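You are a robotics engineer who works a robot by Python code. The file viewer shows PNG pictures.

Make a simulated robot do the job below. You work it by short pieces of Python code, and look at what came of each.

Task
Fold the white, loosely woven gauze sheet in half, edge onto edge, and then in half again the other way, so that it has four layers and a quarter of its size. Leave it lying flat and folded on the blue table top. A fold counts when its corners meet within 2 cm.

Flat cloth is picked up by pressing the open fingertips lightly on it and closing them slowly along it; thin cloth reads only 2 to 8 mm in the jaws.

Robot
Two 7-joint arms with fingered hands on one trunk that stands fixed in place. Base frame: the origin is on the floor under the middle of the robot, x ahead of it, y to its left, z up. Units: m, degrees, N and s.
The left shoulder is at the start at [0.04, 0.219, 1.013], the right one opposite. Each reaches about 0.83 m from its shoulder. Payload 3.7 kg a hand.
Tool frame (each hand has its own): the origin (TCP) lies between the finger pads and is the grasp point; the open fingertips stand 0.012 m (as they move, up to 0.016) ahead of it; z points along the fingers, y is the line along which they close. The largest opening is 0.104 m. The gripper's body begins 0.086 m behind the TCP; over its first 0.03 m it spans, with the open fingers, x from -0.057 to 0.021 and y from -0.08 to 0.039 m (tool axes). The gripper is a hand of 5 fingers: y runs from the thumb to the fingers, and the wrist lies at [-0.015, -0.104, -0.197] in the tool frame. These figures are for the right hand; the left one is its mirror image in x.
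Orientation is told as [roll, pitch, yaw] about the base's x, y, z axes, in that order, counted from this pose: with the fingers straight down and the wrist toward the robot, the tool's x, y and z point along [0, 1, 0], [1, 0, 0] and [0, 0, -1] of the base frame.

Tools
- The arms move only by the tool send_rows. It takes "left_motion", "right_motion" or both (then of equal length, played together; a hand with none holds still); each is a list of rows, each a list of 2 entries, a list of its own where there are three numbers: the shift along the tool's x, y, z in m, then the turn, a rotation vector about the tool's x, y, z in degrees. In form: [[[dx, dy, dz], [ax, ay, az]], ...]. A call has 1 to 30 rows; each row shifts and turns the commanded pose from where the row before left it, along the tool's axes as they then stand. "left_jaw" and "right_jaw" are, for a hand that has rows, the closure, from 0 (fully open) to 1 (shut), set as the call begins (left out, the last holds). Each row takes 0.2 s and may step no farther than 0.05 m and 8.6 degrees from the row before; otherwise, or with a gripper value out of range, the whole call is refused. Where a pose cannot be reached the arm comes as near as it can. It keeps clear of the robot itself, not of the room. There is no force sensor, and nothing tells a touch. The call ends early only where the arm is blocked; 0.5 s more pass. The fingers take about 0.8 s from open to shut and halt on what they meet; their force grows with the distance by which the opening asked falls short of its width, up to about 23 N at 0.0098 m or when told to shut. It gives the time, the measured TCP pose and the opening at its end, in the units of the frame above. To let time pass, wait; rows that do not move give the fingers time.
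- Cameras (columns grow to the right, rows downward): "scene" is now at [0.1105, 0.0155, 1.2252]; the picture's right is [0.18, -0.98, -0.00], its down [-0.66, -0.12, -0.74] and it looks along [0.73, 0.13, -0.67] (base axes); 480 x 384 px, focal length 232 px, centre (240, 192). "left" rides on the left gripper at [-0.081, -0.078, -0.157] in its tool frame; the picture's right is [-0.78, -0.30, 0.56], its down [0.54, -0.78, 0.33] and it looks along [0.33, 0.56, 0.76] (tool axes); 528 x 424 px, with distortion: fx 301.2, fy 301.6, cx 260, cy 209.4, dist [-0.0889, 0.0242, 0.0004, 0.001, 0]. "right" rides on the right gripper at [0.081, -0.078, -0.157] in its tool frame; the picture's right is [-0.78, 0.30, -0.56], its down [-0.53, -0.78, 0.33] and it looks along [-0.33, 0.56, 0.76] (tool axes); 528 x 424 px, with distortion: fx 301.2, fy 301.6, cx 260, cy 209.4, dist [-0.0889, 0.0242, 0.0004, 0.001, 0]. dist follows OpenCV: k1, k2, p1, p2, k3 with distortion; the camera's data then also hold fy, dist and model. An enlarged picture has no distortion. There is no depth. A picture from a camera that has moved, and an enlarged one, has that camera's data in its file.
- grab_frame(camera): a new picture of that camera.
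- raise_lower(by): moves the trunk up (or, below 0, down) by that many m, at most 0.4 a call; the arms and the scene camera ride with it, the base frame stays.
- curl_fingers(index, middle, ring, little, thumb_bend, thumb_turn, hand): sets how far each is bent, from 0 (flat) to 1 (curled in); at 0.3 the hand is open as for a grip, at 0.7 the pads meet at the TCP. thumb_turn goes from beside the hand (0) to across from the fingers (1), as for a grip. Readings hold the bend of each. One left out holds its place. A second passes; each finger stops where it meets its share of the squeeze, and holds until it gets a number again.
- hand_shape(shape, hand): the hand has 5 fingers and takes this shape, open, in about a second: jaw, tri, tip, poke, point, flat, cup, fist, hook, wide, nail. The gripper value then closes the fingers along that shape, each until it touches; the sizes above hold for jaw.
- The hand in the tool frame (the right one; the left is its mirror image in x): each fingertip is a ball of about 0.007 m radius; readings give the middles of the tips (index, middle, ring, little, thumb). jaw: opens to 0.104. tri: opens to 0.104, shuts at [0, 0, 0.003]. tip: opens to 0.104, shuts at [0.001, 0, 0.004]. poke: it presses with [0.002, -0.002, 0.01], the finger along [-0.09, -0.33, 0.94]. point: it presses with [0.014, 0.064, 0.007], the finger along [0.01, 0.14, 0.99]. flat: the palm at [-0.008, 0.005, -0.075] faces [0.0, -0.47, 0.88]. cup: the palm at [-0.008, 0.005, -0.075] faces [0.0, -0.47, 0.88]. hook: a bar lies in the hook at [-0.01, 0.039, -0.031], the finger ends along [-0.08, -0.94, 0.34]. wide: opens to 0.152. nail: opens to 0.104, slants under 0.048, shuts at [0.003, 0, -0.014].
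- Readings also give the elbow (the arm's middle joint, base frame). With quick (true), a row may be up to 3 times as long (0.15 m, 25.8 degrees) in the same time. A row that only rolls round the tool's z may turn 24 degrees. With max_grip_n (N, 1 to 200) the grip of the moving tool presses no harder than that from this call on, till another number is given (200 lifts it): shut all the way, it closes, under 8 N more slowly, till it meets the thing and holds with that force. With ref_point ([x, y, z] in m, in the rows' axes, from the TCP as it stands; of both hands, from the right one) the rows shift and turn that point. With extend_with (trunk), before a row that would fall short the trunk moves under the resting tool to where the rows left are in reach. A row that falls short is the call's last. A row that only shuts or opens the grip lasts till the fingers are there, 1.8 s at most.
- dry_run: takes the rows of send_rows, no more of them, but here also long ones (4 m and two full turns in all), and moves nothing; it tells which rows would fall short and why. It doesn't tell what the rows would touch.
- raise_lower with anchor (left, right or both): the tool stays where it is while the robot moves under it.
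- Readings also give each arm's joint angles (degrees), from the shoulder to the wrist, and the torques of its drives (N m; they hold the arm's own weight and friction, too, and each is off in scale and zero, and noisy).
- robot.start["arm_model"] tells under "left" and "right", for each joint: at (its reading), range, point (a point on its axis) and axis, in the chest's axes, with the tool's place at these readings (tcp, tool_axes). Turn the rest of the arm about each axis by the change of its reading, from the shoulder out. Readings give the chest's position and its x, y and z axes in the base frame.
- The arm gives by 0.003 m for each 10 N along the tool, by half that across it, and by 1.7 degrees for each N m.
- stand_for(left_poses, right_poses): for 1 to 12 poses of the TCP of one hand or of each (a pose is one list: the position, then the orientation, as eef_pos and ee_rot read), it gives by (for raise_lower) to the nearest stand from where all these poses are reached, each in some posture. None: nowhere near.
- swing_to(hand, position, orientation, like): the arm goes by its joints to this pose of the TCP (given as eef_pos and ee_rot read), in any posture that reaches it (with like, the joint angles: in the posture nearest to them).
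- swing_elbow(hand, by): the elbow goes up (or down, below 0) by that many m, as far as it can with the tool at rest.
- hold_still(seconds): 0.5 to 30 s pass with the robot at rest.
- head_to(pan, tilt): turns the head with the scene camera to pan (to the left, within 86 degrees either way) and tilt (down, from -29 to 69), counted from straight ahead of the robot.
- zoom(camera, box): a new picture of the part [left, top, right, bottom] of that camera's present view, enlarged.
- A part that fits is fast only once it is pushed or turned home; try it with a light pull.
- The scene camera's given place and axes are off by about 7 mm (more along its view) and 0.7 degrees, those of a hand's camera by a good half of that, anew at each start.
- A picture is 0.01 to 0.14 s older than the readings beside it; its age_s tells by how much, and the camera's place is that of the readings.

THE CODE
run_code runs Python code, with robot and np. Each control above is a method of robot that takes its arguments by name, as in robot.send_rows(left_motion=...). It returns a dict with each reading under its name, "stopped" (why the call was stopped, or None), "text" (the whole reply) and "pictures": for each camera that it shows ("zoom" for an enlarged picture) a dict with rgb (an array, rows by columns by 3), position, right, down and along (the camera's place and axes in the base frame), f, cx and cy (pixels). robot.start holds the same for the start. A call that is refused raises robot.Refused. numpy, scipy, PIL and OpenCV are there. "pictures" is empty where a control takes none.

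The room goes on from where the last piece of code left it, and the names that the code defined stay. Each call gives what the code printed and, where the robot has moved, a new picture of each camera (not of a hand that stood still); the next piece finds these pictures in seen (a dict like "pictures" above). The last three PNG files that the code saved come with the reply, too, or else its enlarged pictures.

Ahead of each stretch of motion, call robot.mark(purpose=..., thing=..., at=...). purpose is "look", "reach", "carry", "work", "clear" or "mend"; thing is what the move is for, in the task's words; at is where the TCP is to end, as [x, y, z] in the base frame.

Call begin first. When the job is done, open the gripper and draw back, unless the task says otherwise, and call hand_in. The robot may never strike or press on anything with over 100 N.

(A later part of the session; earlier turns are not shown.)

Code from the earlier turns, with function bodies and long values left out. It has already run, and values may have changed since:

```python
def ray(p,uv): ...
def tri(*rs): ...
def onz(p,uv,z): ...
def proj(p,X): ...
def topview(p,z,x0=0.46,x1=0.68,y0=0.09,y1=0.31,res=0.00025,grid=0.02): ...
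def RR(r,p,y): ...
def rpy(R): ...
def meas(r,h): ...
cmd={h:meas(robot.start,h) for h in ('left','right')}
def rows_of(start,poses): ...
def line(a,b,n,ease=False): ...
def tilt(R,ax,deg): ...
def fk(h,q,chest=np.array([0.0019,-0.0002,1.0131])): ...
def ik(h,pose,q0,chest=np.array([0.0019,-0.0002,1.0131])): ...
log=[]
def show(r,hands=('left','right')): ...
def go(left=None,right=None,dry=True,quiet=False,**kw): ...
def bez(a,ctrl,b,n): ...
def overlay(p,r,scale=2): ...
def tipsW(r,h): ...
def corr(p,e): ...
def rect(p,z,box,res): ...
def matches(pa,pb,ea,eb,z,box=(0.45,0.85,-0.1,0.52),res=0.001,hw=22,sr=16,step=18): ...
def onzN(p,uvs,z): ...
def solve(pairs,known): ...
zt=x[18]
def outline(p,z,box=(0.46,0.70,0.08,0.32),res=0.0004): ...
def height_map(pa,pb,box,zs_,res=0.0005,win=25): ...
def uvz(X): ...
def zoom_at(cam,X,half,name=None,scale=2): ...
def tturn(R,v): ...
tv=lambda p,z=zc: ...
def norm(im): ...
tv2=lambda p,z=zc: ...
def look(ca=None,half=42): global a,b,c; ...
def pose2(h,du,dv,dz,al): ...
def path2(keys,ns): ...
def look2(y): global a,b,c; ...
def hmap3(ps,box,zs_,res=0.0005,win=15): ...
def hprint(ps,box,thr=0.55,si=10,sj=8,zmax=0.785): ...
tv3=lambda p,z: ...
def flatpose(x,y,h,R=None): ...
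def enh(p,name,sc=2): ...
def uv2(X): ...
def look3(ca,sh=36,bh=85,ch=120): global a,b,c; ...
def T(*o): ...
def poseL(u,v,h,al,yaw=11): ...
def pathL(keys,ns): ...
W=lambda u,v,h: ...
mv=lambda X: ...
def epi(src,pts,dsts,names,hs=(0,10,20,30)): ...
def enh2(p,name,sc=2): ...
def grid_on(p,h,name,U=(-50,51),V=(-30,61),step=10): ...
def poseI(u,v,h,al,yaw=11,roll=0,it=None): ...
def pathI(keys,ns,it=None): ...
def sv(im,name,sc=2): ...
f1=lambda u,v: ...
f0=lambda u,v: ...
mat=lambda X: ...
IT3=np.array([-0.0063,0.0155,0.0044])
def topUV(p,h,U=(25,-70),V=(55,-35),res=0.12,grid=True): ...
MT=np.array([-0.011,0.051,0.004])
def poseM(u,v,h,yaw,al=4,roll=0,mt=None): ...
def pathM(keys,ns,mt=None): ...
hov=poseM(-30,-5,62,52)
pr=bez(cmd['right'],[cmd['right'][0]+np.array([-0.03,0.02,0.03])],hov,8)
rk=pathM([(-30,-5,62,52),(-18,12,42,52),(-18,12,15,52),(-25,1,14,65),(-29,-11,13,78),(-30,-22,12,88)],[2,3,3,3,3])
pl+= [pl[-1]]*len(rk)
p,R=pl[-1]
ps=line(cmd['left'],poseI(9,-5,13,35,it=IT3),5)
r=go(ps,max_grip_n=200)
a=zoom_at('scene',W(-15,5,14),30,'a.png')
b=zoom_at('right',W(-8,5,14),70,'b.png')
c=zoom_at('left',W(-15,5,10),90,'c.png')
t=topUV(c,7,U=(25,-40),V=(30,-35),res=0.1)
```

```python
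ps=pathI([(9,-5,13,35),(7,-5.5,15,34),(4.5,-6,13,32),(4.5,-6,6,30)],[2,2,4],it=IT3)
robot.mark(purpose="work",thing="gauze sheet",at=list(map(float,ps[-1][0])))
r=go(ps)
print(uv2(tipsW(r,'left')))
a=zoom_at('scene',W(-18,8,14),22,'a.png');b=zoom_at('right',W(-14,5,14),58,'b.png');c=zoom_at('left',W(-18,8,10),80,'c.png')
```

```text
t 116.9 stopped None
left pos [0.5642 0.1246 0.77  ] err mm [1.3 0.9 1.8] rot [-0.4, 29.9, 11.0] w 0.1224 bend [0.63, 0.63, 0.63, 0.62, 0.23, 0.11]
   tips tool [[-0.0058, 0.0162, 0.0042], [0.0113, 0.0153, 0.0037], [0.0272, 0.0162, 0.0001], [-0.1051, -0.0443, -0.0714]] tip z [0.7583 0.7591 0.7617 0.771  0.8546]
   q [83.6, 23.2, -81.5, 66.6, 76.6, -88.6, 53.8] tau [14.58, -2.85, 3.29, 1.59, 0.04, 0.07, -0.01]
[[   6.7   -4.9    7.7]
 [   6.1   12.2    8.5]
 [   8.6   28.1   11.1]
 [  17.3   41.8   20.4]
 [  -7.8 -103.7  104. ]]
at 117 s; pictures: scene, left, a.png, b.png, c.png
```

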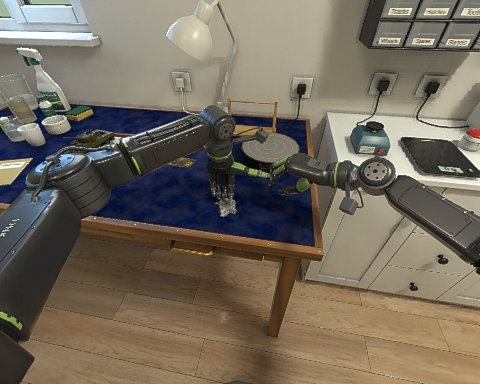

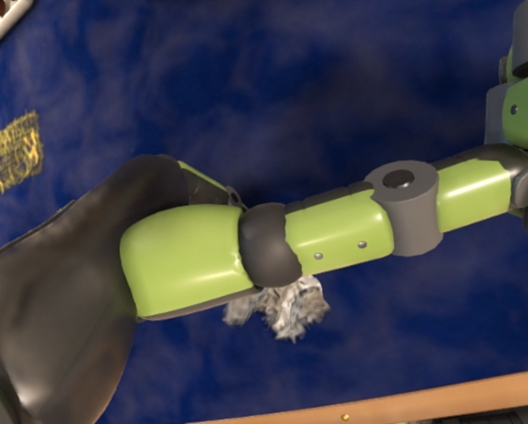

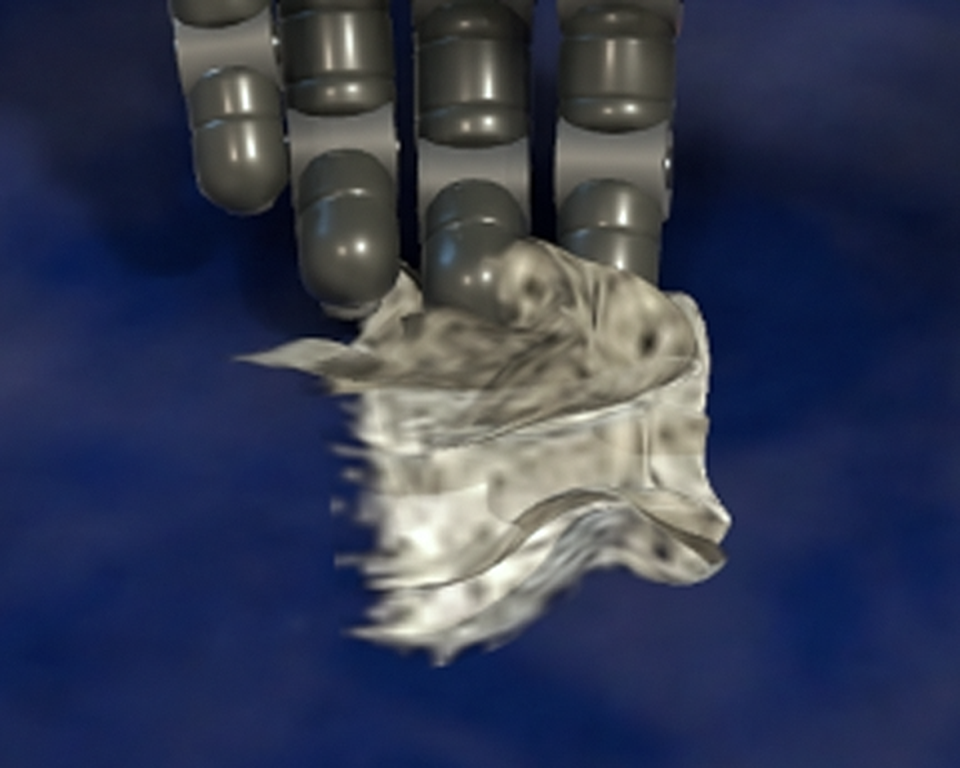

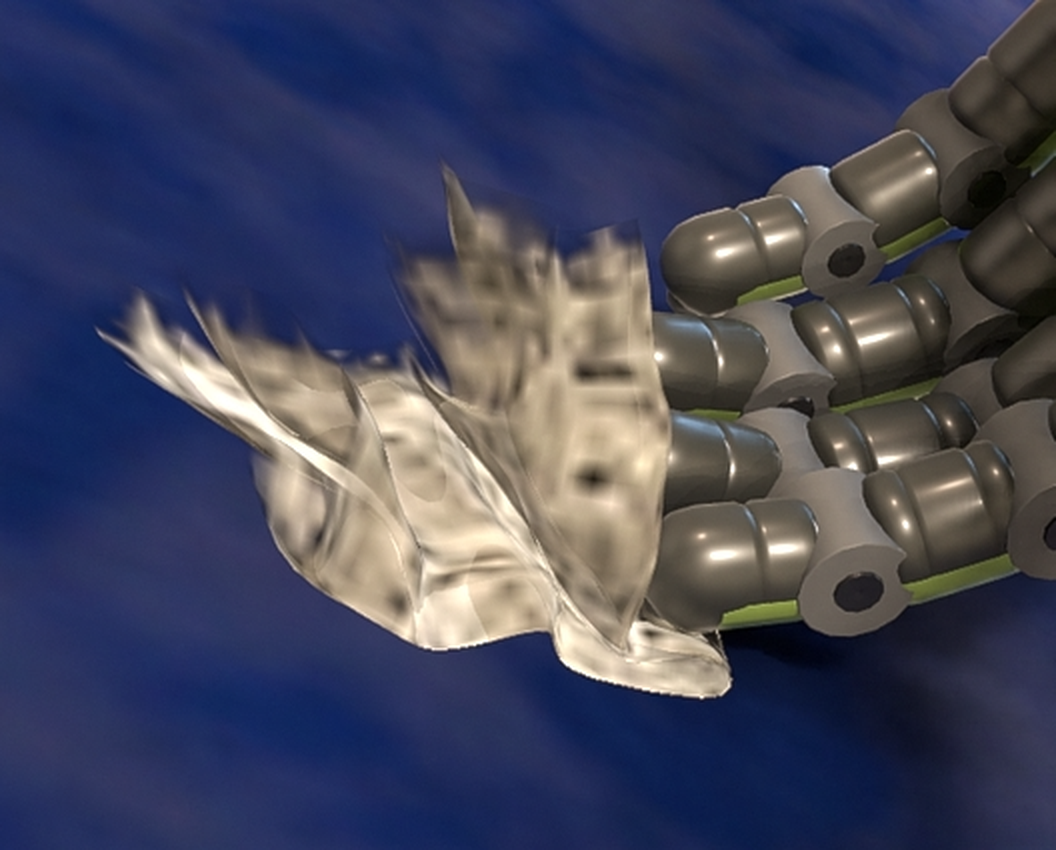

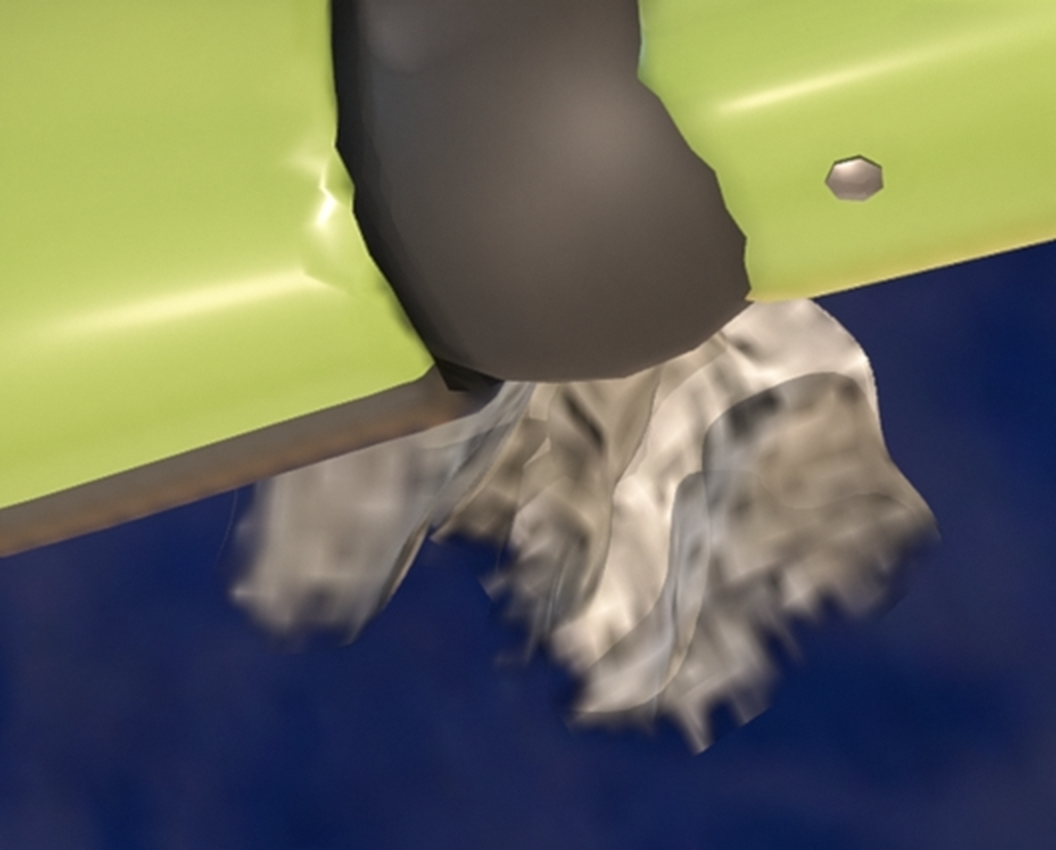

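```python
show(log[-1],['right']);show(log[-2],['right'])
print(uv2(tipsW(log[-1],'right')))
print('wall tip',T((a,(505,245)),(b,(635,220)),(c,(433,540))))
print('white line end',T((a,(545,345)),(b,(555,245)),(c,(500,590))))
print('near-lower',T((a,(425,450)),(b,(387,232)),(c,(528,662))))
print('near-top',T((a,(232,358)),(b,(443,160)),(c,(232,595))))
print('top edge',T((a,(335,392)),(c,(350,642))))
print('spot',T((a,(648,342)),(b,(592,478))),'dash',T((b,(603,372)),(c,(585,420))))
print('kink',T((a,(697,365)),(b,(628,648))))
print('far A',T((a,(440,665)),(b,(97,325)),(c,(700,752))))
print('far A2',T((a,(347,633)),(b,(137,290)),(c,(570,720))))
print('far B',T((a,(335,562)),(b,(186,288))))
print('far crease end',T((a,(724,562)),(b,(305,575)),(c,(940,535))))
sv(zoom_at('scene',W(-8,-104,100),45)['rgb'],'a.png')
```

```text
t 116.9 stopped None
right pos [ 0.5735 -0.0061  0.8296] err mm [-1.5 -1.1 -0.4] rot [0.0, -35.3, 69.8] w 0.0164 bend [0.65, 0.63, 0.64, 0.63, 0.64, 1.0]
   tips tool [[0.0057, 0.0144, 0.0041], [-0.011, 0.0161, 0.004], [-0.0279, 0.0152, 0.0], [0.0004, -0.0161, 0.0036]] tip z [0.8346 0.8356 0.8384 0.8498 0.8174]
   q [67.3, 35.1, -69.3, 83.0, 119.1, -34.0, -51.6] tau [15.5, -1.46, 6.74, 2.91, 0.57, 0.78, -0.07]
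t 114.8 stopped None
right pos [ 0.5725 -0.0046  0.8298] err mm [-2.5  0.4 -0.2] rot [-0.1, -35.2, 69.9] w 0.0168 bend [0.63, 0.63, 0.64, 0.63, 0.64, 1.0]
   tips tool [[0.0062, 0.016, 0.0035], [-0.011, 0.0161, 0.004], [-0.0279, 0.0152, 0.0], [0.0004, -0.0161, 0.0036]] tip z [0.8362 0.8358 0.8386 0.85   0.8176]
   q [67.4, 35.0, -69.4, 83.0, 119.0, -33.9, -51.4] tau [15.31, 0.74, 6.8, 1.95, 0.42, 0.7, -0.08]
[[ -18.7 -114.1   84. ]
 [  -3.7 -121.6   85. ]
 [   9.2 -133.    87.8]
 [  19.1 -144.2   99.2]
 [ -27.2 -138.4   66.7]]
wall tip (array([-18.6,   6. ,  40.8]), array([1.1, 1. , 0.6]))
white line end (array([-27. ,   3.5,  35.2]), array([4.6, 2. , 2.9]))
near-lower (array([-36. ,  15.7,  23.4]), array([1.6, 2.1, 1.4]))
near-top (array([-18.7,  41.6,  20.8]), array([0.6, 2. , 1.7]))
top edge (array([-26.4,  28.6,  23. ]), array([1.3, 1.3]))
spot (array([-16.9, -11.6,  20.5]), array([0.1, 0.1])) dash (array([-18. ,  -5.3,  28.9]), array([0.9, 0.9]))
kink (array([ -4.5, -17.5,   4.1]), array([0.2, 0.2]))
far A (array([-56.5,  14.4,   4.7]), array([0.4, 1. , 0.9]))
far A2 (array([-49. ,  26.5,   2.3]), array([0.3, 1.1, 1. ]))
far B (array([-43.6,  27.6,   6.1]), array([2., 2.]))
far crease end (array([-45. , -21.6,   8.9]), array([0.7, 0.9, 0.7]))
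at 117 s; pictures: a.png
```

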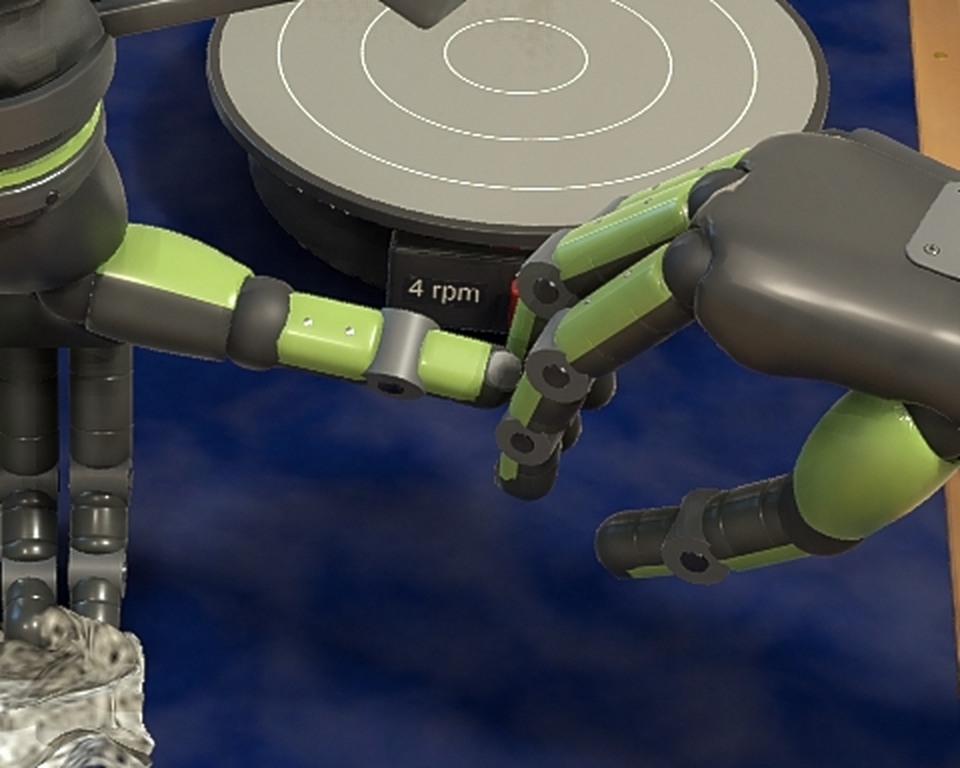

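```python
robot.mark(purpose="mend",thing="gauze sheet",at=list(map(float,cmd['left'][0])))
r=robot.curl_fingers(thumb_bend=0.9,thumb_turn=0.1,hand='left');log.append(r);show(r)
print(uv2(tipsW(r,'left')))
a=zoom_at('scene',W(-5,-30,70),70,'a.png');b=zoom_at('right',W(0,-10,50),150,'b.png');c=zoom_at('left',W(-10,-10,10),200,'c.png')
```

```text
t 118.3 stopped None
left pos [0.5641 0.1241 0.7697] err mm [1.2 0.4 1.5] rot [0.2, 30.0, 11.2] w 0.0627 bend [0.63, 0.63, 0.63, 0.62, 0.88, 0.12]
   tips tool [[-0.0061, 0.0159, 0.0043], [0.0113, 0.0153, 0.0037], [0.0272, 0.0162, 0.0001], [-0.062, 0.0319, -0.0475]] tip z [0.758  0.7589 0.7616 0.7702 0.7947]
   q [83.7, 22.9, -81.7, 66.4, 76.5, -88.9, 53.9] tau [14.12, -1.4, 3.02, 1.35, -0.1, -0.05, -0.04]
right pos [ 0.5733 -0.0036  0.8308] err mm [-1.7  1.4  0.8] rot [-0.1, -35.2, 69.9] w 0.0172 bend [0.63, 0.64, 0.64, 0.63, 0.64, 1.0]
   tips tool [[0.0059, 0.0161, 0.0036], [-0.011, 0.0158, 0.0043], [-0.0279, 0.0152, 0.0], [0.0004, -0.0161, 0.0036]] tip z [0.8371 0.8364 0.8396 0.851  0.8186]
   q [67.4, 34.9, -69.4, 83.0, 119.0, -33.9, -51.4] tau [15.53, 0.46, 6.58, 2.15, 0.44, 0.71, -0.08]
[[  6.1  -5.6   7.4]
 [  5.9  11.8   8.3]
 [  8.4  27.7  11. ]
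 [ 17.3  41.6  19.6]
 [ 46.  -61.5  44.1]]
at 118 s; pictures: scene, left, a.png, b.png, c.png
```

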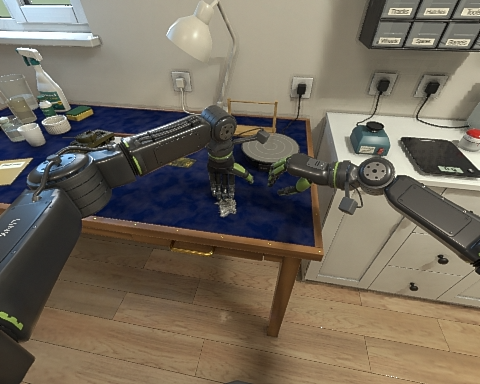

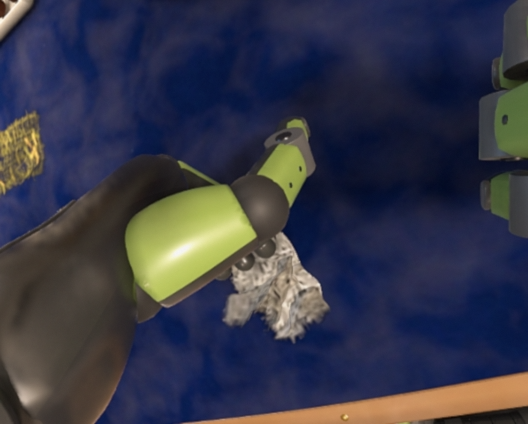

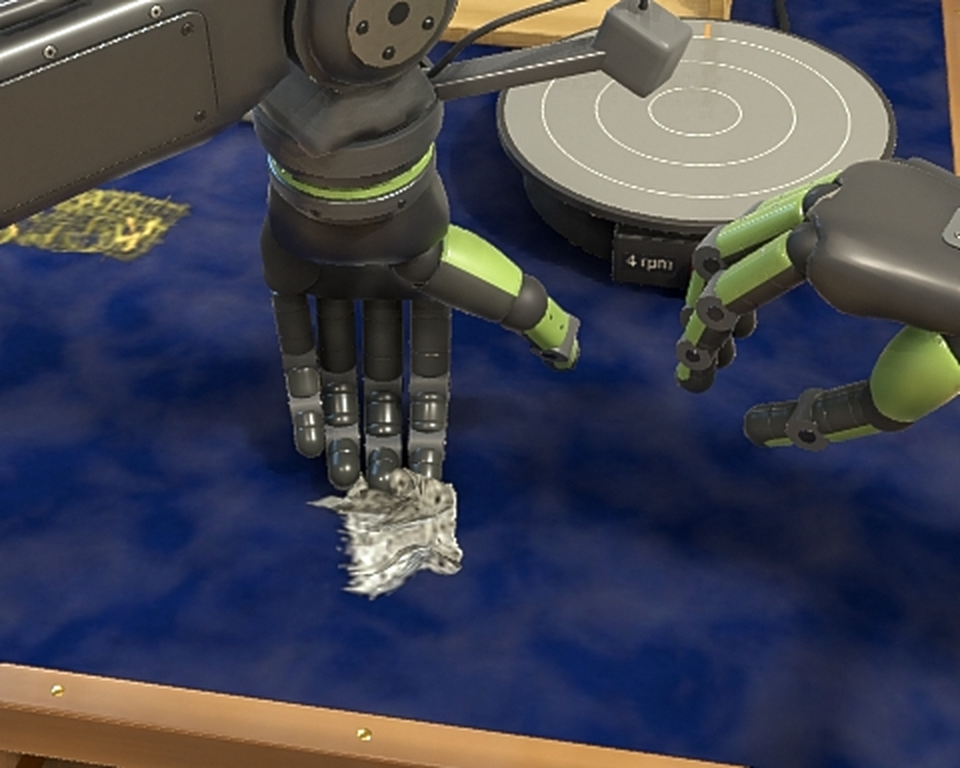

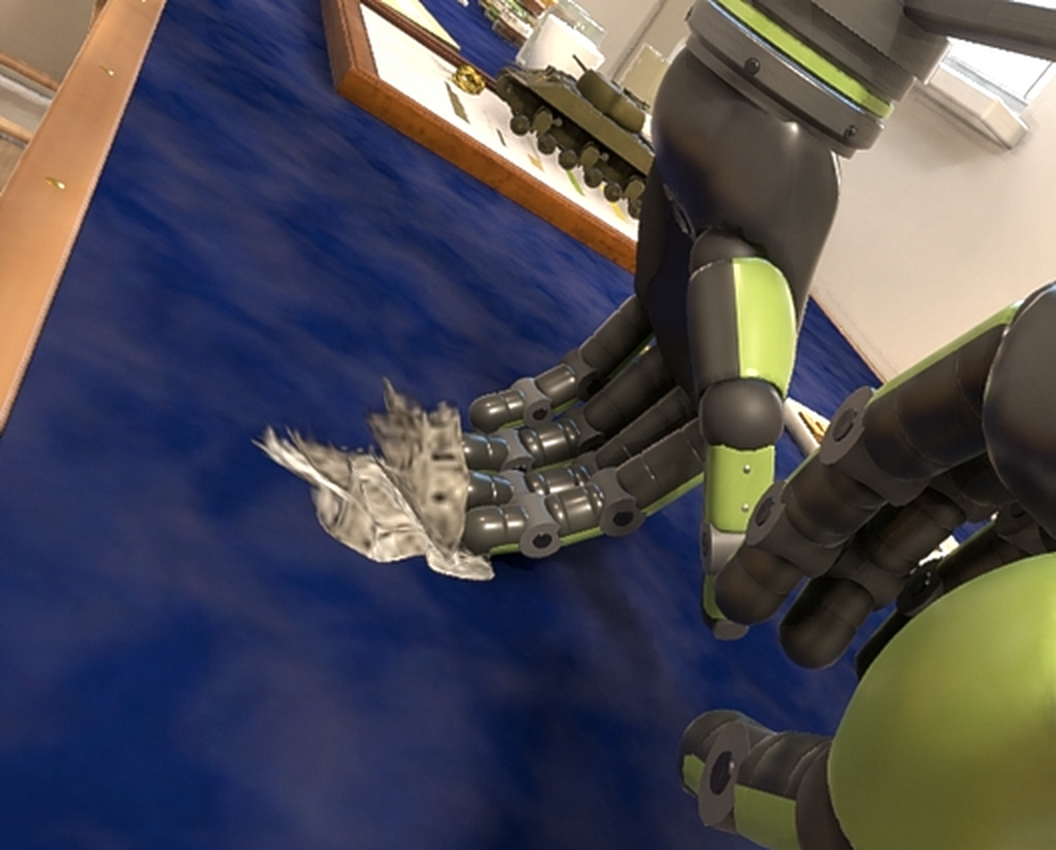

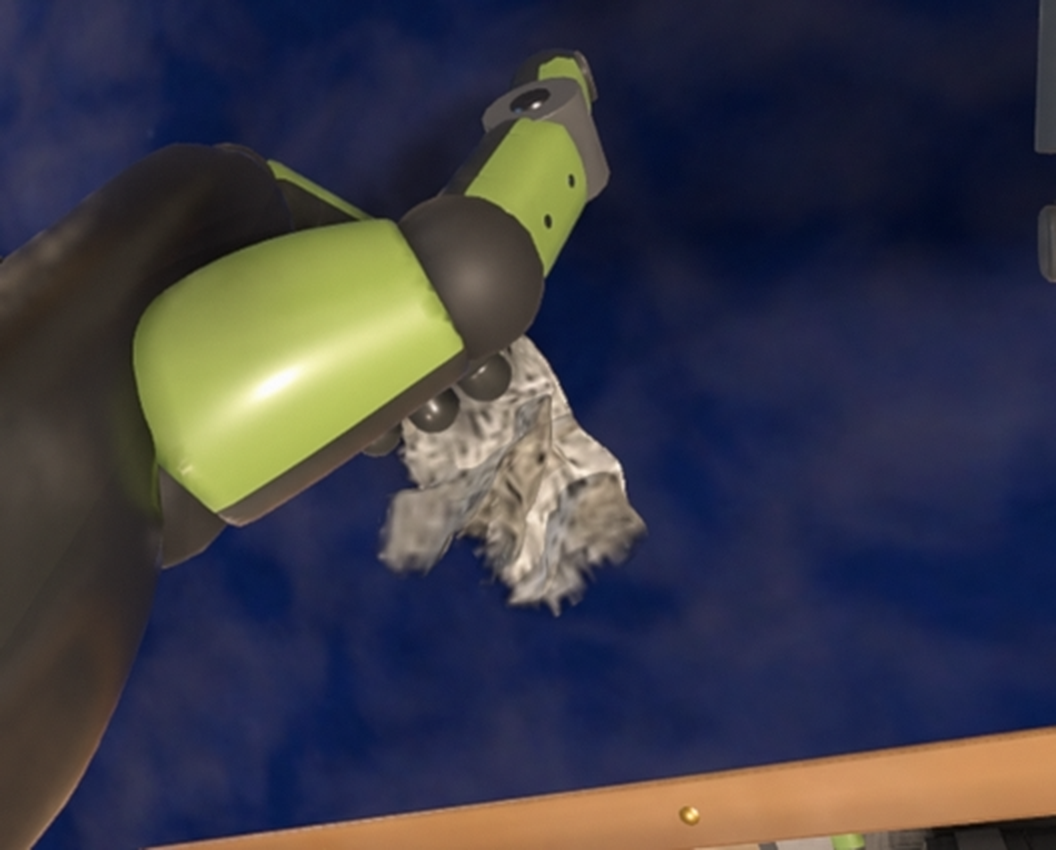

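```python
pL,RL=meas(log[-1],'left')
def toolL(*o):
    X,e=T(*o);return (RL.T@(W(*X)-pL)).round(4),X,e
print('thumb MCP',toolL((a,(530,303)),(b,(742,412)),(c,(470,275))))
print('thumb base',toolL((a,(420,272)),(b,(722,262))))
print('idx PIP',toolL((a,(447,397)),(b,(622,518))))
print('idx DIP',toolL((a,(447,440)),(b,(540,540))))
def seg(p,q,r,n=8): return [np.r_[np.array(p)+(np.array(q)-np.array(p))*t,r] for t in np.linspace(0,1,n)]
def handpts(tips,aside=True):   # right-hand axes
    P=[]
    for t,xm in zip(tips[:4],[0.010,-0.011,-0.031,-0.048]):
        t=np.array(t);d=np.array([0.6*t[0]+0.4*xm,t[1]+0.010,t[2]-0.020]);pi=np.array([0.3*t[0]+0.7*xm,max(t[1]+0.016,0.034),t[2]-0.046]);m=np.array([xm,0.024,-0.092])
        P+=seg(t,d,.009)+seg(d,pi,.010)+seg(pi,m,.011)+seg(m,[xm*0.7-0.005,-0.045,-0.135],.016)
    P+=seg([-0.015,-0.045,-0.135],[-0.015,-0.104,-0.197],.036)+seg([-0.015,-0.104,-0.197],[0.081,-0.078,-0.165],.012)+[np.array([0.085,-0.085,-0.167,0.025])]
    if aside: P+=seg([0.003,-0.045,-0.11],[0.045,-0.02,-0.075],.014)+seg([0.045,-0.02,-0.075],[0.062,0.032,-0.0475],.011)
    return np.array(P)
tR=np.array([[0.006,0.026,0.005],[-0.011,0.026,0.005],[-0.028,0.026,0.001],[-0.042,0.027,-0.013]])
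HR=handpts(tR);HL=handpts(np.array(log[-1]['left_fingertips'])*[-1,1,1]);HL[:,0]*=-1
def clear(pr,pl=None,HR_=None):
    pl=pl or (pL,RL);H=HR if HR_ is None else HR_
    A=pr[0]+H[:,:3]@pr[1].T;B=pl[0]+HL[:,:3]@pl[1].T
    D=np.linalg.norm(A[:,None]-B[None],axis=2)-H[:,3,None]-HL[None,:,3];i,j=np.unravel_index(D.argmin(),D.shape)
    return round(D.min()*1000),uv2(A[i])[0].round().tolist(),uv2(B[j])[0].round().tolist()
IR=tR[0]
keys=[(-45,-30,75,55,-28),(-17,22,52,50,-28),(-17,22,30,50,-28),(-30,10,22,60,-28),(-41,-6,15,70,-28),(-44,-24,12,78,-28)]
for k in keys:
    P=poseM(*k,mt=IR);print(k,clear(P),uv2(P[0]+tR@P[1].T).round().tolist())
pr=bez(cmd['right'],[cmd['right'][0]+np.array([-0.05,0.03,0.0])],poseM(*keys[1],mt=IR),12)
print([clear(P)[0] for P in pr])
print(robot.dry_run(right_motion=rows_of(cmd['right'],pr+pathM(keys[1:],[3,3,3,3],mt=IR)))['text'])
```

```text
thumb MCP (array([-0.0489, -0.0175, -0.076 ]), array([ 17.4, -48.6,  93.5]), array([1.3, 2.1, 1.9]))
thumb base (array([-0.0084, -0.0327, -0.0917]), array([ 12. ,  -8.2, 114.8]), array([2.2, 2.2]))
idx PIP (array([-0.0169,  0.0289, -0.0319]), array([ 35.5, -16.4,  32.2]), array([2.7, 2.7]))
idx DIP (array([-0.016 ,  0.0207, -0.0113]), array([ 18.1, -15.5,  18.5]), array([1., 1.]))
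(-45, -30, 75, 55, -28) (16, [-22.0, -57.0, 101.0], [15.0, -45.0, 94.0]) [[-45.0, -30.0, 75.0], [-33.0, -42.0, 75.0], [-23.0, -56.0, 78.0], [-17.0, -70.0, 91.0]]
(-17, 22, 52, 50, -28) (-16, [5.0, -27.0, 113.0], [13.0, -27.0, 112.0]) [[-17.0, 22.0, 52.0], [-6.0, 9.0, 52.0], [3.0, -6.0, 56.0], [7.0, -20.0, 68.0]]
(-17, 22, 30, 50, -28) (-9, [1.0, -31.0, 97.0], [14.0, -33.0, 106.0]) [[-17.0, 22.0, 30.0], [-6.0, 9.0, 30.0], [3.0, -6.0, 34.0], [7.0, -20.0, 46.0]]
(-30, 10, 22, 60, -28) (-6, [-0.0, -36.0, 86.0], [15.0, -45.0, 94.0]) [[-30.0, 10.0, 22.0], [-17.0, -1.0, 22.0], [-6.0, -14.0, 26.0], [1.0, -27.0, 38.0]]
(-41, -6, 15, 70, -28) (-1, [-4.0, -46.0, 80.0], [15.0, -45.0, 94.0]) [[-41.0, -6.0, 15.0], [-26.0, -15.0, 15.0], [-13.0, -25.0, 18.0], [-4.0, -37.0, 31.0]]
(-44, -24, 12, 78, -28) (3, [-2.0, -58.0, 76.0], [15.0, -45.0, 94.0]) [[-44.0, -24.0, 12.0], [-28.0, -31.0, 12.0], [-13.0, -39.0, 16.0], [-3.0, -50.0, 28.0]]
[41, 38, 35, 29, 24, 18, 9, 1, -4, -11, -14, -16]
every row is in reach
right fingertips at the last pose, as now bent (base frame): [[0.53, 0.083, 0.757], [0.546, 0.078, 0.757], [0.563, 0.074, 0.761], [0.575, 0.067, 0.772], [0.53, 0.054, 0.743]]
at 118 s; pictures: scene
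```

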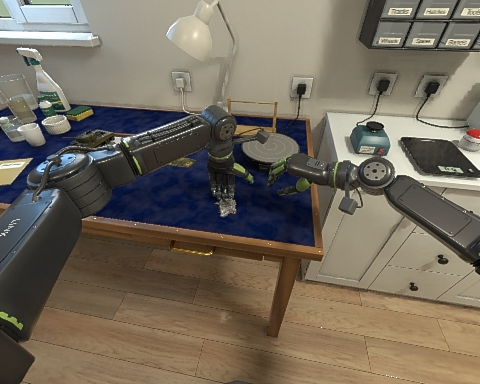

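```python
def handpts(tips,aside=True):
    P=[]
    for t,xm in zip(tips[:4],[0.010,-0.011,-0.031,-0.048]):
        t=np.array(t);m=np.array([xm,0.024,-0.078+(t[2]-tips[0][2])*0.4]);k=(0.016-tips[0][1])
        d=np.array([0.7*t[0]+0.3*xm,t[1]+0.006+0.3*k,t[2]-0.015+0.2*k]);pi=np.array([0.4*t[0]+0.6*xm,t[1]+0.014+0.6*k,t[2]-0.036+0.35*k])
        P+=seg(t,d,.009)+seg(d,pi,.010)+seg(pi,m,.011)+seg(m,[xm*0.7-0.005,-0.045,-0.125],.016)
    P+=seg([-0.015,-0.045,-0.125],[-0.015,-0.104,-0.197],.036)+seg([-0.015,-0.104,-0.197],[0.081,-0.078,-0.165],.012)+[np.array([0.085,-0.085,-0.167,0.025])]
    if aside: P+=seg([0.003,-0.035,-0.10],[0.049,-0.0175,-0.076],.014)+seg([0.049,-0.0175,-0.076],[0.062,0.032,-0.0475],.011)
    return np.array(P)
HL=handpts(np.array(log[-1]['left_fingertips'])*[-1,1,1]);HL[:,0]*=-1
tR=np.array([[0.006,0.0,0.002],[-0.011,0.0,0.002],[-0.027,0.0,-0.001],[-0.042,0.003,-0.013]]);HR=handpts(tR);IR=tR[0]
def poseN(u,v,h,yaw,al,lean,tip=None):
    R=RR(0,al,yaw);ax=np.array([np.cos(np.radians(yaw)),np.sin(np.radians(yaw)),0]);R=tilt(R,ax,-lean)
    return (W(u,v,h)-R@(IR if tip is None else tip),R)
pts=[(-16,19,50),(-16,18,33),(-30,8,25),(-41,-6,15),(-44,-26,12)]
for yaw in (40,55,70):
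  for al in (-35,-45,-52):
    for lean in (0,15):
        print(yaw,al,lean,[clear(poseN(*p,yaw,al,lean))[0] for p in pts],uv2(poseN(*pts[1],yaw,al,lean)[0]+tR@poseN(*pts[1],yaw,al,lean)[1].T).round().tolist()[1:])
```

```text
40 -35 0 [-14, -6, 7, 21, 30] [[-8.0, 3.0, 33.0], [-2.0, -12.0, 36.0], [2.0, -27.0, 47.0]]
40 -35 15 [-8, -2, 11, 23, 27] [[-8.0, 4.0, 37.0], [-2.0, -10.0, 44.0], [-1.0, -22.0, 59.0]]
40 -45 0 [-6, 0, 14, 24, 36] [[-8.0, 3.0, 33.0], [-2.0, -12.0, 35.0], [-0.0, -28.0, 46.0]]
40 -45 15 [0, 4, 18, 26, 36] [[-8.0, 4.0, 37.0], [-3.0, -10.0, 44.0], [-2.0, -24.0, 58.0]]
40 -52 0 [0, 5, 15, 24, 36] [[-8.0, 3.0, 33.0], [-2.0, -12.0, 35.0], [-2.0, -29.0, 45.0]]
40 -52 15 [4, 9, 18, 26, 36] [[-8.0, 4.0, 37.0], [-3.0, -11.0, 43.0], [-4.0, -25.0, 57.0]]
55 -35 0 [-21, -16, -3, 10, 19] [[-4.0, 6.0, 33.0], [6.0, -7.0, 36.0], [13.0, -21.0, 47.0]]
55 -35 15 [-15, -7, 6, 16, 18] [[-5.0, 6.0, 37.0], [4.0, -6.0, 44.0], [9.0, -17.0, 59.0]]
55 -45 0 [-17, -9, 4, 18, 27] [[-4.0, 6.0, 33.0], [5.0, -7.0, 35.0], [11.0, -22.0, 46.0]]
55 -45 15 [-10, -3, 10, 21, 26] [[-5.0, 6.0, 37.0], [4.0, -6.0, 44.0], [8.0, -19.0, 58.0]]
55 -52 0 [-13, -5, 8, 20, 33] [[-4.0, 6.0, 33.0], [5.0, -7.0, 35.0], [10.0, -24.0, 45.0]]
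55 -52 15 [-5, 0, 13, 22, 32] [[-5.0, 6.0, 37.0], [4.0, -6.0, 43.0], [7.0, -20.0, 57.0]]
70 -35 0 [-17, -22, -12, -1, 8] [[-1.0, 9.0, 33.0], [11.0, -0.0, 36.0], [22.0, -12.0, 47.0]]
70 -35 15 [-19, -14, 0, 11, 12] [[-2.0, 10.0, 37.0], [10.0, 0.0, 44.0], [18.0, -9.0, 59.0]]
70 -45 0 [-21, -21, -7, 7, 16] [[-1.0, 9.0, 33.0], [11.0, -1.0, 35.0], [21.0, -14.0, 46.0]]
70 -45 15 [-17, -10, 4, 14, 17] [[-2.0, 10.0, 37.0], [10.0, 0.0, 44.0], [16.0, -12.0, 58.0]]
70 -52 0 [-21, -17, -3, 11, 21] [[-1.0, 9.0, 33.0], [11.0, -1.0, 35.0], [20.0, -15.0, 45.0]]
70 -52 15 [-15, -8, 6, 16, 22] [[-2.0, 10.0, 37.0], [10.0, -0.0, 43.0], [16.0, -13.0, 57.0]]
at 118 s; pictures: none, as the robot has not moved
```

```python
def pathN(keys,ns,tip=None):
    out=[]
    for k0,k1,n in zip(keys[:-1],keys[1:],ns):
        for i in range(1,n+1): out.append(poseN(*(np.array(k0,float)+(np.array(k1,float)-np.array(k0,float))*i/n),tip=tip))
    return out
for y0,al,ln in [(30,-48,15),(30,-52,20),(25,-45,15),(35,-52,15)]:
    keys=[(-30,30,58,y0,al,ln),(-16,31,45,y0,al,ln),(-15,28,27,y0,al,ln),(-30,18,21,y0+10,al+4,ln-4),(-40,3,14,y0+25,al+8,5),(-43,-22,12,y0+38,al+10,2)]
    print(y0,al,ln)
    for k in keys:
        P=poseN(*k);print('  ',clear(P),uv2(P[0]+tR@P[1].T).round().tolist(),'min h',round(((P[0]+HR[20:,:3]@P[1].T)[:,2]-HR[20:,3]-zt).min()*1000),'wrist',uv2(P[0]+P[1]@np.array([-0.015,-0.104,-0.197]))[0].round())
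    pr=bez(cmd['right'],[W(-85,-50,85)],poseN(*keys[0]),12)
    print([clear(P)[0] for P in pr])
    print(robot.dry_run(right_motion=rows_of(cmd['right'],pr+pathN(keys,[2,3,3,3,3])))['text'].split('right fingertips')[0])
```

```text
30 -48 15
   (17, [-33.0, -10.0, 120.0], [18.0, 15.0, 150.0]) [[-30.0, 30.0, 58.0], [-25.0, 14.0, 62.0], [-22.0, -0.0, 68.0], [-25.0, -14.0, 82.0]] min h 53 wrist [-234.  -46.  117.]
   (11, [-19.0, -9.0, 107.0], [15.0, -16.0, 115.0]) [[-16.0, 31.0, 45.0], [-11.0, 16.0, 49.0], [-8.0, 1.0, 56.0], [-11.0, -13.0, 69.0]] min h 40 wrist [-220.  -45.  104.]
   (10, [-10.0, 12.0, 31.0], [8.0, 12.0, 10.0]) [[-15.0, 28.0, 27.0], [-10.0, 12.0, 31.0], [-7.0, -2.0, 38.0], [-10.0, -16.0, 51.0]] min h 22 wrist [-219.  -48.   86.]
   (14, [-16.0, -11.0, 29.0], [6.0, -6.0, 7.0]) [[-30.0, 18.0, 21.0], [-22.0, 3.0, 24.0], [-16.0, -11.0, 29.0], [-16.0, -25.0, 43.0]] min h 15 wrist [-213.  -92.   95.]
   (14, [-19.0, -22.0, 19.0], [6.0, -6.0, 7.0]) [[-40.0, 3.0, 14.0], [-28.0, -9.0, 16.0], [-19.0, -22.0, 19.0], [-13.0, -36.0, 32.0]] min h 6 wrist [-180. -151.  101.]
   (10, [-9.0, -62.0, 75.0], [17.0, -49.0, 94.0]) [[-43.0, -22.0, 12.0], [-29.0, -31.0, 13.0], [-16.0, -42.0, 16.0], [-7.0, -54.0, 27.0]] min h 4 wrist [-140. -203.  106.]
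[45, 42, 39, 36, 35, 36, 34, 33, 30, 27, 23, 17]
every row is in reach

30 -52 20
   (19, [-38.0, -6.0, 122.0], [18.0, 15.0, 150.0]) [[-30.0, 30.0, 58.0], [-25.0, 15.0, 64.0], [-22.0, 0.0, 71.0], [-26.0, -12.0, 85.0]] min h 41 wrist [-237.  -47.  103.]
   (15, [-24.0, -5.0, 109.0], [15.0, -9.0, 119.0]) [[-16.0, 31.0, 45.0], [-11.0, 16.0, 51.0], [-8.0, 2.0, 58.0], [-12.0, -11.0, 72.0]] min h 28 wrist [-223.  -46.   90.]
   (10, [-15.0, 28.0, 27.0], [8.0, 28.0, 11.0]) [[-15.0, 28.0, 27.0], [-10.0, 13.0, 33.0], [-7.0, -2.0, 40.0], [-11.0, -14.0, 54.0]] min h 10 wrist [-222.  -49.   72.]
   (16, [-22.0, 4.0, 26.0], [6.0, 12.0, 8.0]) [[-30.0, 18.0, 21.0], [-22.0, 4.0, 26.0], [-17.0, -10.0, 32.0], [-17.0, -24.0, 46.0]] min h 17 wrist [-218.  -92.   80.]
   (14, [-19.0, -22.0, 19.0], [6.0, -6.0, 7.0]) [[-40.0, 3.0, 14.0], [-28.0, -9.0, 16.0], [-19.0, -22.0, 19.0], [-14.0, -36.0, 31.0]] min h 6 wrist [-183. -156.   86.]
   (13, [-9.0, -62.0, 69.0], [17.0, -49.0, 94.0]) [[-43.0, -22.0, 12.0], [-29.0, -31.0, 13.0], [-16.0, -42.0, 15.0], [-7.0, -54.0, 27.0]] min h 4 wrist [-142. -208.   91.]
[45, 42, 39, 36, 36, 37, 36, 33, 31, 29, 24, 19]
every row is in reach

25 -45 15
   (17, [-34.0, -9.0, 120.0], [18.0, 15.0, 150.0]) [[-30.0, 30.0, 58.0], [-26.0, 14.0, 62.0], [-24.0, -1.0, 69.0], [-28.0, -14.0, 83.0]] min h 53 wrist [-237.  -25.  128.]
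   (12, [-20.0, -8.0, 108.0], [15.0, -9.0, 119.0]) [[-16.0, 31.0, 45.0], [-12.0, 15.0, 49.0], [-10.0, 0.0, 56.0], [-14.0, -13.0, 70.0]] min h 40 wrist [-223.  -24.  115.]
   (10, [-15.0, 28.0, 27.0], [8.0, 28.0, 11.0]) [[-15.0, 28.0, 27.0], [-11.0, 12.0, 31.0], [-10.0, -3.0, 38.0], [-13.0, -16.0, 52.0]] min h 22 wrist [-222.  -27.   97.]
   (16, [-19.0, -12.0, 30.0], [6.0, -6.0, 7.0]) [[-30.0, 18.0, 21.0], [-23.0, 3.0, 24.0], [-19.0, -12.0, 30.0], [-19.0, -26.0, 43.0]] min h 15 wrist [-219.  -72.  106.]
   (16, [-18.0, -40.0, 75.0], [17.0, -49.0, 94.0]) [[-40.0, 3.0, 14.0], [-29.0, -10.0, 16.0], [-21.0, -24.0, 19.0], [-16.0, -37.0, 32.0]] min h 6 wrist [-190. -134.  112.]
   (11, [-11.0, -62.0, 75.0], [17.0, -49.0, 94.0]) [[-43.0, -22.0, 12.0], [-30.0, -32.0, 13.0], [-18.0, -44.0, 16.0], [-9.0, -56.0, 28.0]] min h 4 wrist [-152. -190.  116.]
[45, 42, 38, 35, 35, 37, 35, 34, 32, 28, 23, 17]
every row is in reach

35 -52 15
   (18, [-33.0, -12.0, 119.0], [18.0, 15.0, 150.0]) [[-30.0, 30.0, 58.0], [-23.0, 15.0, 62.0], [-19.0, 0.0, 68.0], [-22.0, -14.0, 82.0]] min h 48 wrist [-228.  -69.  103.]
   (10, [-19.0, -11.0, 106.0], [15.0, -16.0, 115.0]) [[-16.0, 31.0, 45.0], [-9.0, 16.0, 49.0], [-5.0, 1.0, 55.0], [-8.0, -13.0, 69.0]] min h 35 wrist [-214.  -68.   90.]
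   (9, [-8.0, 13.0, 31.0], [8.0, 12.0, 10.0]) [[-15.0, 28.0, 27.0], [-8.0, 13.0, 31.0], [-4.0, -2.0, 37.0], [-6.0, -16.0, 51.0]] min h 17 wrist [-213.  -71.   72.]
   (12, [-14.0, -10.0, 29.0], [6.0, -6.0, 7.0]) [[-30.0, 18.0, 21.0], [-21.0, 4.0, 24.0], [-14.0, -10.0, 29.0], [-12.0, -24.0, 42.0]] min h 15 wrist [-205. -112.   80.]
   (11, [-17.0, -20.0, 19.0], [6.0, -6.0, 7.0]) [[-40.0, 3.0, 14.0], [-27.0, -8.0, 16.0], [-17.0, -20.0, 19.0], [-10.0, -34.0, 31.0]] min h 6 wrist [-169. -168.   86.]
   (10, [-8.0, -62.0, 73.0], [17.0, -49.0, 94.0]) [[-43.0, -22.0, 12.0], [-28.0, -30.0, 13.0], [-15.0, -39.0, 15.0], [-5.0, -51.0, 27.0]] min h 4 wrist [-126. -216.   91.]
[46, 43, 40, 37, 36, 36, 34, 30, 28, 25, 22, 18]
every row is in reach
at 118 s; pictures: scene
```

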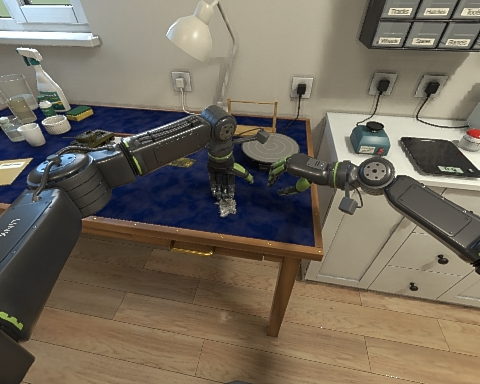

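```python
K=[(-30,30,58,30,-48,15),(-16,31,45,30,-48,15),(-15,28,27,30,-48,15),(-30,18,21,40,-44,11),(-40,3,14,55,-40,5),(-43,-22,12,68,-38,2)]
robot.mark(purpose="reach",thing="gauze sheet",at=list(map(float,poseN(*K[2])[0])))
r=robot.curl_fingers(index=0.74,middle=0.74,ring=0.74,little=0.74,thumb_bend=0.55,thumb_turn=0.12,hand='right');log.append(r);show(r,['right'])
pr=bez(cmd['right'],[W(-85,-50,90)],poseN(*K[0]),13)
r=go(right=pr,max_grip_n=200)
print(uv2(tipsW(r,'right')));print(uv2(tipsW(r,'left')))
a=zoom_at('scene',W(-25,8,30),45,'a.png');b=zoom_at('right',W(-18,8,25),100,'b.png');c=zoom_at('left',W(-18,8,20),110,'c.png')
```

```text
t 120.3 stopped None
right pos [ 0.5738 -0.0043  0.8288] err mm [-1.2  0.7 -1.2] rot [-0.1, -35.2, 69.9] w 0.0153 bend [0.74, 0.74, 0.74, 0.74, 0.55, 0.94]
   tips tool [[0.0049, -0.002, -0.0017], [-0.0111, -0.0015, -0.0028], [-0.0258, -0.0021, -0.0075], [0.0136, -0.031, 0.0028]] tip z [0.829  0.8302 0.8338 0.8436 0.8086]
   q [67.4, 34.7, -69.4, 82.7, 119.0, -34.0, -51.5] tau [16.05, 0.69, 6.45, 2.26, 0.42, 0.71, -0.1]
t 124.3 stopped None
right pos [0.5373 0.1431 0.8089] err mm [ 1.4  0.1 -2.6] rot [-21.9, -45.9, 45.8] w 0.0757 bend [0.74, 0.74, 0.74, 0.74, 0.58, 0.24]
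   tips tool [[0.0049, -0.002, -0.0017], [-0.0108, -0.001, -0.0036], [-0.0258, -0.0021, -0.0075], [0.087, -0.015, -0.0396]] tip z [0.8073 0.8133 0.8189 0.8307 0.8011]
   q [35.5, 2.2, -58.0, 99.8, -23.9, -48.0, 35.6] tau [11.72, -4.95, 3.38, 5.44, -0.57, 0.7, -0.04]
[[-32.1  27.8  56.7]
 [-28.2  13.7  62.7]
 [-27.1  -0.8  68.3]
 [-28.7 -12.8  80.1]
 [-93.8  94.9  50.5]]
[[  6.   -5.    7.3]
 [  5.8  12.4   8.1]
 [  8.4  28.3  10.8]
 [ 17.2  42.2  19.5]
 [ 49.5 -55.6  42.1]]
at 124 s; pictures: scene, right, left, a.png, b.png, c.png
```

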